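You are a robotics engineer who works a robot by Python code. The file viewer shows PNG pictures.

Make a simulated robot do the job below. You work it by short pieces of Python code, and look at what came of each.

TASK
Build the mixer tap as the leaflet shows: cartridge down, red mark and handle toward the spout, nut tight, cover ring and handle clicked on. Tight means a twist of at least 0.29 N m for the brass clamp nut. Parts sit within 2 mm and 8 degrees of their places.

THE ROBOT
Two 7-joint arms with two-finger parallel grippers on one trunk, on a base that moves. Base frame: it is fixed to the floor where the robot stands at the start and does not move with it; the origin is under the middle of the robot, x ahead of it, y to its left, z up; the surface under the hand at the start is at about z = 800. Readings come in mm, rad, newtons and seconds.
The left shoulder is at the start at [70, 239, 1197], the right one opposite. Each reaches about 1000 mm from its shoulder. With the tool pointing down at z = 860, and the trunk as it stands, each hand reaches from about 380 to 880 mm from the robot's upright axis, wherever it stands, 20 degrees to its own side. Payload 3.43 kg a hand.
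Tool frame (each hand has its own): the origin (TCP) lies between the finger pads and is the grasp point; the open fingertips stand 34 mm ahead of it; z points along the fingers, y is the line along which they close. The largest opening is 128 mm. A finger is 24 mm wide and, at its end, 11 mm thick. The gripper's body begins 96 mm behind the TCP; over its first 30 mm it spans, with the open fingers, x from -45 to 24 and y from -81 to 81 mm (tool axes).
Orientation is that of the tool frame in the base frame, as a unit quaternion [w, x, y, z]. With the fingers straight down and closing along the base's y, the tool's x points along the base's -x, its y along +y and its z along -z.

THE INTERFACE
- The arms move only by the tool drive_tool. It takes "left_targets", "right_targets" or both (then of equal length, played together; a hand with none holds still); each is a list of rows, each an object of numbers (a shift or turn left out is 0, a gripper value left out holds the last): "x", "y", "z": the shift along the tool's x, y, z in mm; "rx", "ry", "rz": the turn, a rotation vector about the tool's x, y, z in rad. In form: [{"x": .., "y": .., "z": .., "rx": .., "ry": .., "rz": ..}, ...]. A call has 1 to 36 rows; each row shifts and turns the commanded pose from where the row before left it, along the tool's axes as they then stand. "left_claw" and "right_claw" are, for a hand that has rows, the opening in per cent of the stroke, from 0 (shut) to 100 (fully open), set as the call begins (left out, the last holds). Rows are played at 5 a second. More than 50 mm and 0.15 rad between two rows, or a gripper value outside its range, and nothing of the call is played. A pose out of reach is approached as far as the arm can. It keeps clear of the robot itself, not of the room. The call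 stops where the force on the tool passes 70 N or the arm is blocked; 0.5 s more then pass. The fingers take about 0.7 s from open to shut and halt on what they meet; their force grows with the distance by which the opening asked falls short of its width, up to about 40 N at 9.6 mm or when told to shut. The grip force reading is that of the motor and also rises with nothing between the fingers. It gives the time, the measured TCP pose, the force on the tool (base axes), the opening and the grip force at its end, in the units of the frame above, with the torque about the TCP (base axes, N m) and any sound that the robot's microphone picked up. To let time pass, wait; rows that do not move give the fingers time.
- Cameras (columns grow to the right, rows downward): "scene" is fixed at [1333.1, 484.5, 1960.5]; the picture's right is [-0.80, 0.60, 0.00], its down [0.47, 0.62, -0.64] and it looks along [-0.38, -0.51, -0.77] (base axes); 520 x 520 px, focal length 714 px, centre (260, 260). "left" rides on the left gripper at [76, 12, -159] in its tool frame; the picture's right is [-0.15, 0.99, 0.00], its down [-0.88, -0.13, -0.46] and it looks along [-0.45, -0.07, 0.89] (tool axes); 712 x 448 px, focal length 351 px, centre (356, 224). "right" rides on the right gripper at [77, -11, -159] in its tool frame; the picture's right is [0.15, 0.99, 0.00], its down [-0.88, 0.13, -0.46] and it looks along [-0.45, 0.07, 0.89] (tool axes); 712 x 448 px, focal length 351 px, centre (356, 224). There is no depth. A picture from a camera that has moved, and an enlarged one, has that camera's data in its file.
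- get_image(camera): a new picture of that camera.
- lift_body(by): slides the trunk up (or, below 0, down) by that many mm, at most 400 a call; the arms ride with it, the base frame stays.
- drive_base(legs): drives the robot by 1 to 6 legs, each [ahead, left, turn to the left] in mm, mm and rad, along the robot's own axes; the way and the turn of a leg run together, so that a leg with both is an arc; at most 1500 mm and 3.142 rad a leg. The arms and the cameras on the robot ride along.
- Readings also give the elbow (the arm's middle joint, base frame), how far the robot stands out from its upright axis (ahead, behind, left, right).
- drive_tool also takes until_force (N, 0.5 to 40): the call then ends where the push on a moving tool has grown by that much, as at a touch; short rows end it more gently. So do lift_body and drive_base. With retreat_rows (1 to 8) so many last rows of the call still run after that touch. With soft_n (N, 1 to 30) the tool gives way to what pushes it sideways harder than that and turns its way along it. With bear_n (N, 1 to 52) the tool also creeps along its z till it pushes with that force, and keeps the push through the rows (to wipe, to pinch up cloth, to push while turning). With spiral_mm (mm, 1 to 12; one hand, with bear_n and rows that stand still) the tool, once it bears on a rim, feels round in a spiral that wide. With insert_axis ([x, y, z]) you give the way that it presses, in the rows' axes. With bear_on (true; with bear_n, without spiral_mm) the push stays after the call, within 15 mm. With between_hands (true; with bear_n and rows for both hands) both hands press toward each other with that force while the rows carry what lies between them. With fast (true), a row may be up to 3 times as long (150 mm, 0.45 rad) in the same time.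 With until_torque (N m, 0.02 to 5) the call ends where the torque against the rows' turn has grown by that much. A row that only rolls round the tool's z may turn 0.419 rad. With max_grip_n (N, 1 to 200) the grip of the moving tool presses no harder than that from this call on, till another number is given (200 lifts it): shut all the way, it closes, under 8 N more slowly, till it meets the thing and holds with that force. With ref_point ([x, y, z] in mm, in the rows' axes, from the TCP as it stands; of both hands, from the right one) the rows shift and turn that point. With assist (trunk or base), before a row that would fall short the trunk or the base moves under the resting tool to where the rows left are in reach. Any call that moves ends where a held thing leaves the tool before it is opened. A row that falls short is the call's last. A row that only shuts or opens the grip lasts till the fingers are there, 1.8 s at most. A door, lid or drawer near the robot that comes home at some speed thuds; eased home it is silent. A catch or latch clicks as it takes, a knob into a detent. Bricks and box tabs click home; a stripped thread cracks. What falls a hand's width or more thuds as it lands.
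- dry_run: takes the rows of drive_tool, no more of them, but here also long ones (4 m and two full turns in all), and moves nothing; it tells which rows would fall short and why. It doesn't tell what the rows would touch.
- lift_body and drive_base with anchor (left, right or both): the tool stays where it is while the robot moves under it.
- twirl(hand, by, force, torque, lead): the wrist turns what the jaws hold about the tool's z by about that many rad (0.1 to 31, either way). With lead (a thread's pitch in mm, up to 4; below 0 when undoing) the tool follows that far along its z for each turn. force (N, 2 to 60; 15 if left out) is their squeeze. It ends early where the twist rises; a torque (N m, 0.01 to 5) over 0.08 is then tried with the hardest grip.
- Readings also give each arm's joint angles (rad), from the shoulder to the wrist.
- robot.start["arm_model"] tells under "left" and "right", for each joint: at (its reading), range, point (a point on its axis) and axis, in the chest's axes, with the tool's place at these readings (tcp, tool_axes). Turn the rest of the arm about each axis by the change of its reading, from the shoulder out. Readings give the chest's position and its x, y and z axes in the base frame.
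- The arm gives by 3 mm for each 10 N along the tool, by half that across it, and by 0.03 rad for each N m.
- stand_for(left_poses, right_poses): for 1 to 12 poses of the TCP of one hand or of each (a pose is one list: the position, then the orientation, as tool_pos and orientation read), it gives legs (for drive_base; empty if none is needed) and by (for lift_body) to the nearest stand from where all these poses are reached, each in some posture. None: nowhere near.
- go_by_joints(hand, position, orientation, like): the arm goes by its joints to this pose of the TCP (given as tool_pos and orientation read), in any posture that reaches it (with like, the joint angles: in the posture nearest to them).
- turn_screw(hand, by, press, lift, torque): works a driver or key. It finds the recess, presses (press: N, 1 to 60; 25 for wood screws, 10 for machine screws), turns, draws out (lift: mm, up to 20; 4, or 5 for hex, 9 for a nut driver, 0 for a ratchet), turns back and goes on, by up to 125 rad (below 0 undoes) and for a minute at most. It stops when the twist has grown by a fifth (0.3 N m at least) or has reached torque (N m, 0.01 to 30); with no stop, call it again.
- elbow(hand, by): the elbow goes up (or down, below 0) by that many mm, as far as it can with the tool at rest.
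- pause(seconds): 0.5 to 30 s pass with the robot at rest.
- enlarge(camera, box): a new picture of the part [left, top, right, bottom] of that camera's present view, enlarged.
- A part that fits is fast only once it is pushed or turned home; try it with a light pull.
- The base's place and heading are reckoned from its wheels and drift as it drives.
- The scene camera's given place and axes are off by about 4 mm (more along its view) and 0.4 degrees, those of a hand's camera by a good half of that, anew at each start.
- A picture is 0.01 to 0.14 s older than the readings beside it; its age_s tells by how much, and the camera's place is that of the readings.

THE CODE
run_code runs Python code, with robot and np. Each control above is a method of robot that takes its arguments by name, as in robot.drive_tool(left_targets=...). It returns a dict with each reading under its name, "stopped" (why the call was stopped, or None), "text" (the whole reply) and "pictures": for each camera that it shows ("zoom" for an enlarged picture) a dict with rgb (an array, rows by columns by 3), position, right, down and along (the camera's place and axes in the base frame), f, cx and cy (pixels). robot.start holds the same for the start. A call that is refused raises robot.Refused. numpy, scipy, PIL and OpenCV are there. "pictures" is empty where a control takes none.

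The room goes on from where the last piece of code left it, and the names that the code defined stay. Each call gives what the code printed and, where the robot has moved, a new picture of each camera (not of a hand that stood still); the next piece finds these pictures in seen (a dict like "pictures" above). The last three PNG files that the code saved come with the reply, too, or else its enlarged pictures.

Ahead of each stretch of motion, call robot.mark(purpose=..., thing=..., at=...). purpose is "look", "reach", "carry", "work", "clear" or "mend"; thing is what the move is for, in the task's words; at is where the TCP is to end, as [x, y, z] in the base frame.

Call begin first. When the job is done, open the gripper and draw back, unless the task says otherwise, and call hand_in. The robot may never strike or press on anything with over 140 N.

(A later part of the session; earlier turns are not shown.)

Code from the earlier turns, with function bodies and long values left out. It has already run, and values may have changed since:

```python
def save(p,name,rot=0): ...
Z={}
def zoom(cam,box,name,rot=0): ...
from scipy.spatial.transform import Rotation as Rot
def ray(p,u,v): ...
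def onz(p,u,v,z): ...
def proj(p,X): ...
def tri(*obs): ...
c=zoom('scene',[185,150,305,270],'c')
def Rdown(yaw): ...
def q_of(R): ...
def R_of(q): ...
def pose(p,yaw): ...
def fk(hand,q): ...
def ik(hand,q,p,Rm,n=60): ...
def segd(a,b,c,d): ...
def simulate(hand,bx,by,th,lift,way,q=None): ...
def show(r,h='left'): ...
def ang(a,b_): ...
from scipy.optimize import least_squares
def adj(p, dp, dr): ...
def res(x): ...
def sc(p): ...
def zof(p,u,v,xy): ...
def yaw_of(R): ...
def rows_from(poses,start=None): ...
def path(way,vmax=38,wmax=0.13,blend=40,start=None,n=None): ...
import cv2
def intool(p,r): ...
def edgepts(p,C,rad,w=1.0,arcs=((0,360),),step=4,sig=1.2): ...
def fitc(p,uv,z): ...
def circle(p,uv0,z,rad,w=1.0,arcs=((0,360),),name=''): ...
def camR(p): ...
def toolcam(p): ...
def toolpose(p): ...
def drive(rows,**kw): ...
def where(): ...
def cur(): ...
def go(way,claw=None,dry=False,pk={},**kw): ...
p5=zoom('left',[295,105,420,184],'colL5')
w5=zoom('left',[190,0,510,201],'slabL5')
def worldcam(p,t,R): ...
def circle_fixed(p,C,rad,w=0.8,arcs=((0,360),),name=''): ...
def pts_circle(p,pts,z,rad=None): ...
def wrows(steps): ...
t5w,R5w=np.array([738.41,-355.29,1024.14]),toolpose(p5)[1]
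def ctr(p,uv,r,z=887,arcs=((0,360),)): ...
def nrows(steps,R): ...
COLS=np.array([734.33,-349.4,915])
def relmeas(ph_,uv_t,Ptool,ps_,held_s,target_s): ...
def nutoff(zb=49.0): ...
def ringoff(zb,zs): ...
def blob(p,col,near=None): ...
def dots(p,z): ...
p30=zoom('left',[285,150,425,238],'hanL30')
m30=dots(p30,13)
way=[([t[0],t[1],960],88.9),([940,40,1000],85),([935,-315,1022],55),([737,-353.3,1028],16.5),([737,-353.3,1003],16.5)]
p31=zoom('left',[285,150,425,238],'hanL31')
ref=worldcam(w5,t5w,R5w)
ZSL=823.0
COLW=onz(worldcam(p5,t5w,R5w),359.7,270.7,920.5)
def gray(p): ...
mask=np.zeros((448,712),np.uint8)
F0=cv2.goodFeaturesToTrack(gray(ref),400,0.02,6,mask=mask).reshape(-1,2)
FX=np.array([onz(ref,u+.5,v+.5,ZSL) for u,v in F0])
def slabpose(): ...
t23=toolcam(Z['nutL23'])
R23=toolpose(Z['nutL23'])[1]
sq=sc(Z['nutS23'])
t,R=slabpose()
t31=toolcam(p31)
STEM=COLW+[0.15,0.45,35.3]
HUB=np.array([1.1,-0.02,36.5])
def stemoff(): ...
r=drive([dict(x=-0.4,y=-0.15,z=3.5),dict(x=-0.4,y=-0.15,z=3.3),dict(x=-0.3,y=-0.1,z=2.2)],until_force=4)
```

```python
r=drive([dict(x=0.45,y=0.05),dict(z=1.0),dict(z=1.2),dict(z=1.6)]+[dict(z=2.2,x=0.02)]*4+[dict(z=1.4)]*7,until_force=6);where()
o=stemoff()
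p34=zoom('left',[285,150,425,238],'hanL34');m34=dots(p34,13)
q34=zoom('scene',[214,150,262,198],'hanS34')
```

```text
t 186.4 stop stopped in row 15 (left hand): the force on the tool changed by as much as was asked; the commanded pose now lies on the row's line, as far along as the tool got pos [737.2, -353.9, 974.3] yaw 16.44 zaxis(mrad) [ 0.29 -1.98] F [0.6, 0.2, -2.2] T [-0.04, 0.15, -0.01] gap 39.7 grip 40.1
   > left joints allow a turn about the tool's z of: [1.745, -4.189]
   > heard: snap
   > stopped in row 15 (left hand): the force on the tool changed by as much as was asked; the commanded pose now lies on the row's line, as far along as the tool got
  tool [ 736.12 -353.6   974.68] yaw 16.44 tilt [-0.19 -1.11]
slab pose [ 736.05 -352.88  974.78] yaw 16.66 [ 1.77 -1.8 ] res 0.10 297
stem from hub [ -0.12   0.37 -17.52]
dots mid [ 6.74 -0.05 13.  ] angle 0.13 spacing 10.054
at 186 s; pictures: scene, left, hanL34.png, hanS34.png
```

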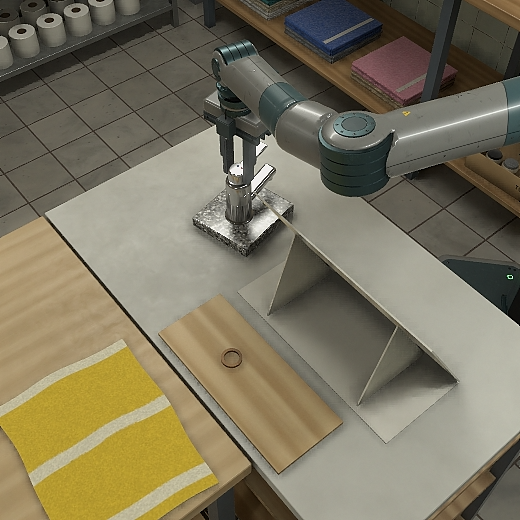

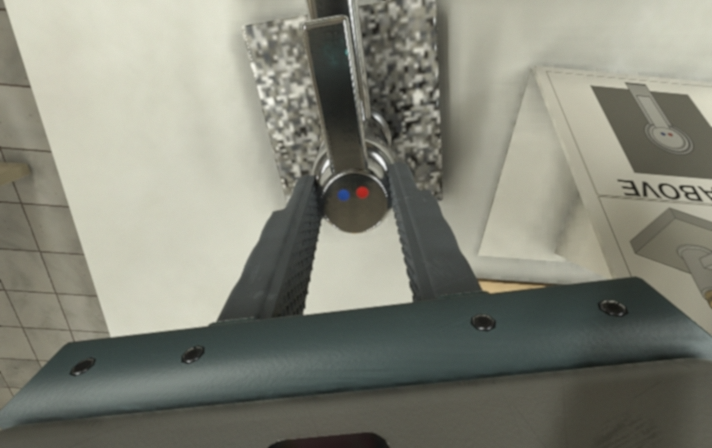

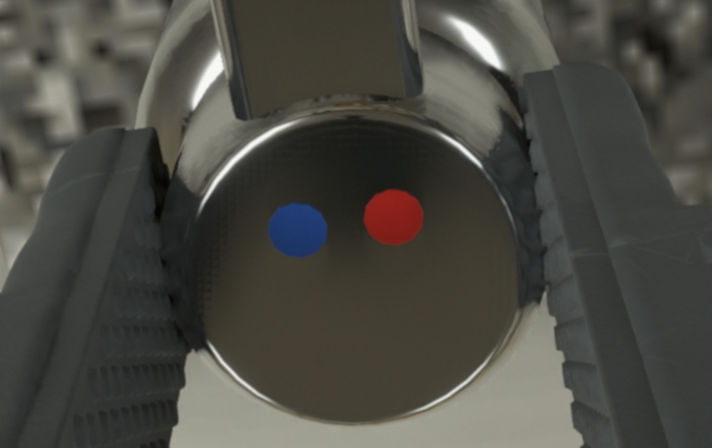

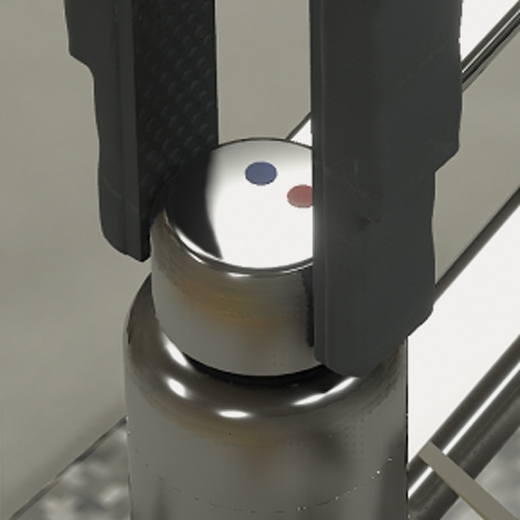

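```python
robot.mark(purpose='work',thing='handle',at=[736.5,-353.5,974.5])
r=drive([dict(z=2.0),dict(z=2.0),{},{}]);print(r.get('left_mean force'));o=stemoff()
r=drive([dict(z=-2.0),dict(z=-2.0),dict(z=-0.9),{},{}]);print(r.get('left_mean force'));o=stemoff()
q35=zoom('scene',[214,150,262,198],'hanS35')
```

```text
t 187.3 stop None pos [737.1, -353.9, 974.3] yaw 16.44 zaxis(mrad) [ 0.29 -1.98] F [2.3, -0.6, 5.5] T [0.06, 0.32, -0.06] gap 39.7 grip 40.0
   > left joints allow a turn about the tool's z of: [1.745, -4.189]
[2.26, -1.05, 5.27]
slab pose [ 736.06 -352.91  974.76] yaw 16.67 [ 1.91 -1.98] res 0.10 297
stem from hub [ -0.12   0.4  -17.54]
t 188.4 stop None pos [737.1, -353.9, 974.3] yaw 16.44 zaxis(mrad) [ 0.29 -1.98] F [3.2, -1.2, -4.4] T [0.0, 0.23, -0.03] gap 39.7 grip 40.3
   > left joints allow a turn about the tool's z of: [1.745, -4.189]
[1.6, -2.14, -3.6]
slab pose [ 736.07 -352.89  974.77] yaw 16.66 [ 2.02 -1.91] res 0.10 297
stem from hub [ -0.09   0.39 -17.54]
at 188 s; pictures: scene, hanS35.png
```

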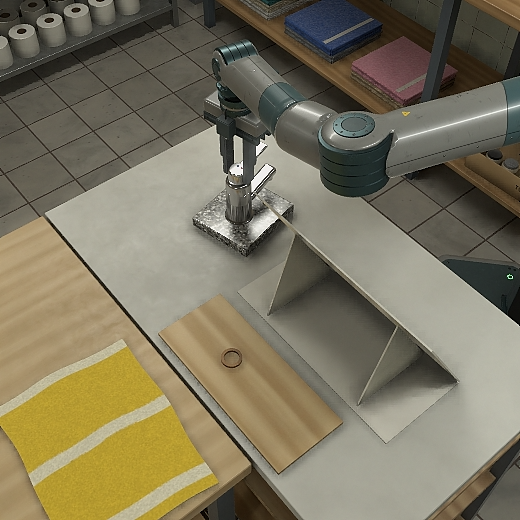

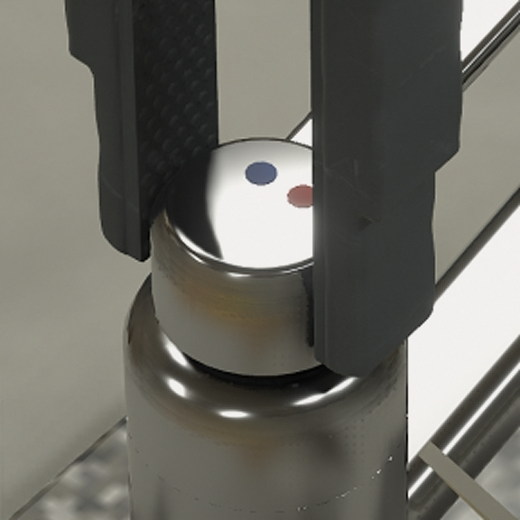

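```python
robot.mark(purpose='clear',thing='handle',at=[737,-353.5,1130])
r=drive([dict(z=0.8),{},{},dict(z=-8),dict(z=-20),dict(z=-32),dict(z=-36),dict(z=-32),dict(z=-20),dict(z=-8)],left_claw=65);where()
p=zoom('left',[250,0,460,150],'endL');q=zoom('scene',[185,135,305,255],'endS');e=zoom('scene',[220,180,480,440],'leafEnd')
w=worldcam(p,*cur());print('dots dir',ang(onz(w,*blob(w,'r'),962),onz(w,*blob(w,'b'),962))[0]-90)
print('slab now',[onz(q,*proj(q,k_),822) for k_ in [onz(c,266,433,822)]],proj(q,onz(c,266,433,822)),proj(q,onz(c,33,294,822)),proj(q,onz(c,470,233,822)))
```

```text
t 191.6 stop None pos [734.1, -354.4, 1132.5] yaw 16.44 zaxis(mrad) [0. 0.] F [-0.4, 0.1, -0.7] T [0.01, 0.01, 0.02] gap 83.1 grip 0.1
   > left joints allow a turn about the tool's z of: [1.745, -4.189]
  tool [ 734.51 -354.19 1132.33] yaw 16.47 tilt [-0.37  0.01]
dots dir -163.52783902878707
slab now [array([ 773.69, -302.05,  822.  ])] [266.18 498.02] [ 33.21 359.03] [470.18 298.01]
at 192 s; pictures: scene, left, endL.png, endS.png, leafEnd.png
```

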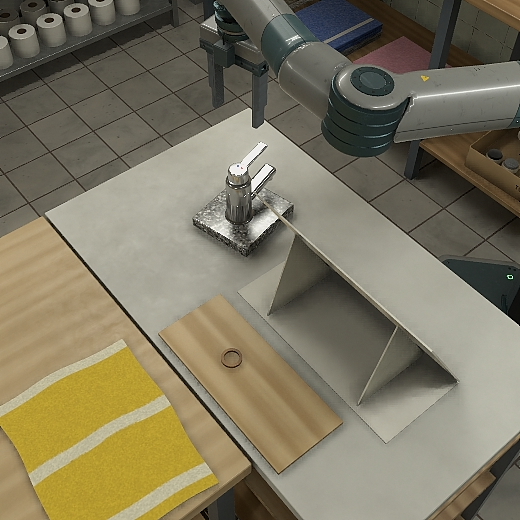

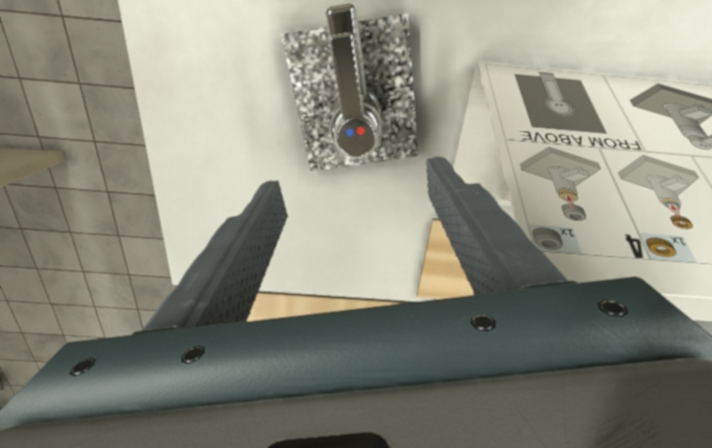

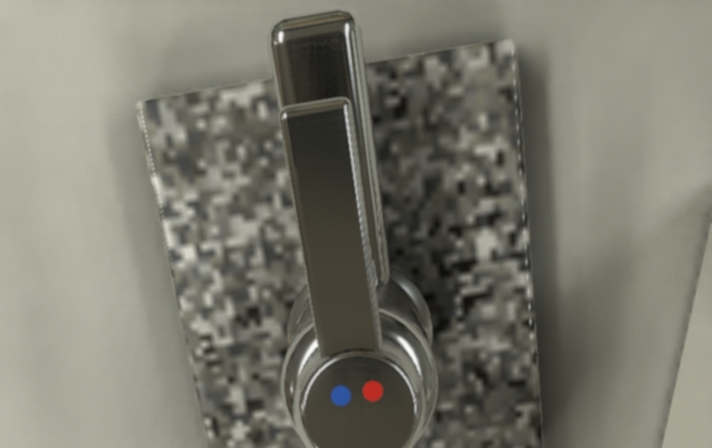

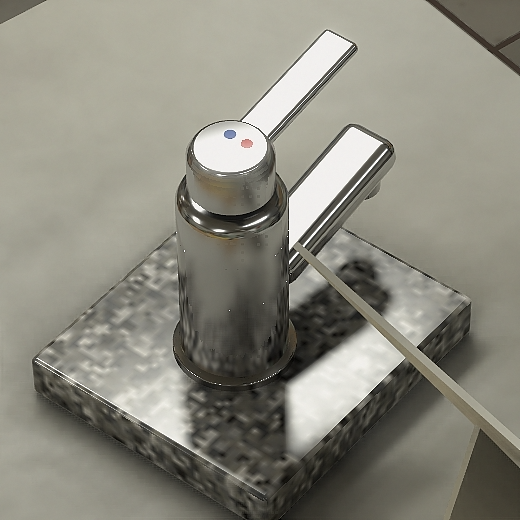

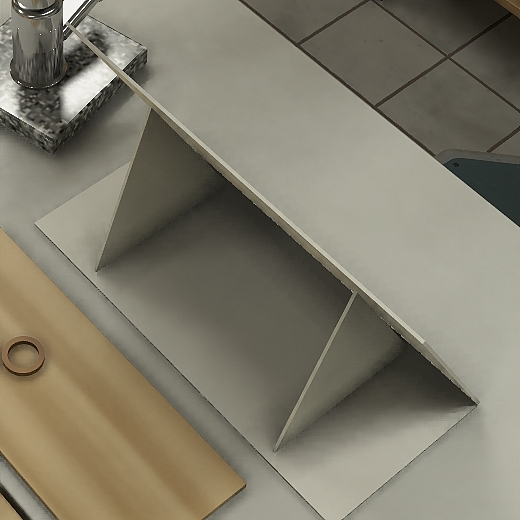

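Request:
hand_in()

```text
Handed in.
```

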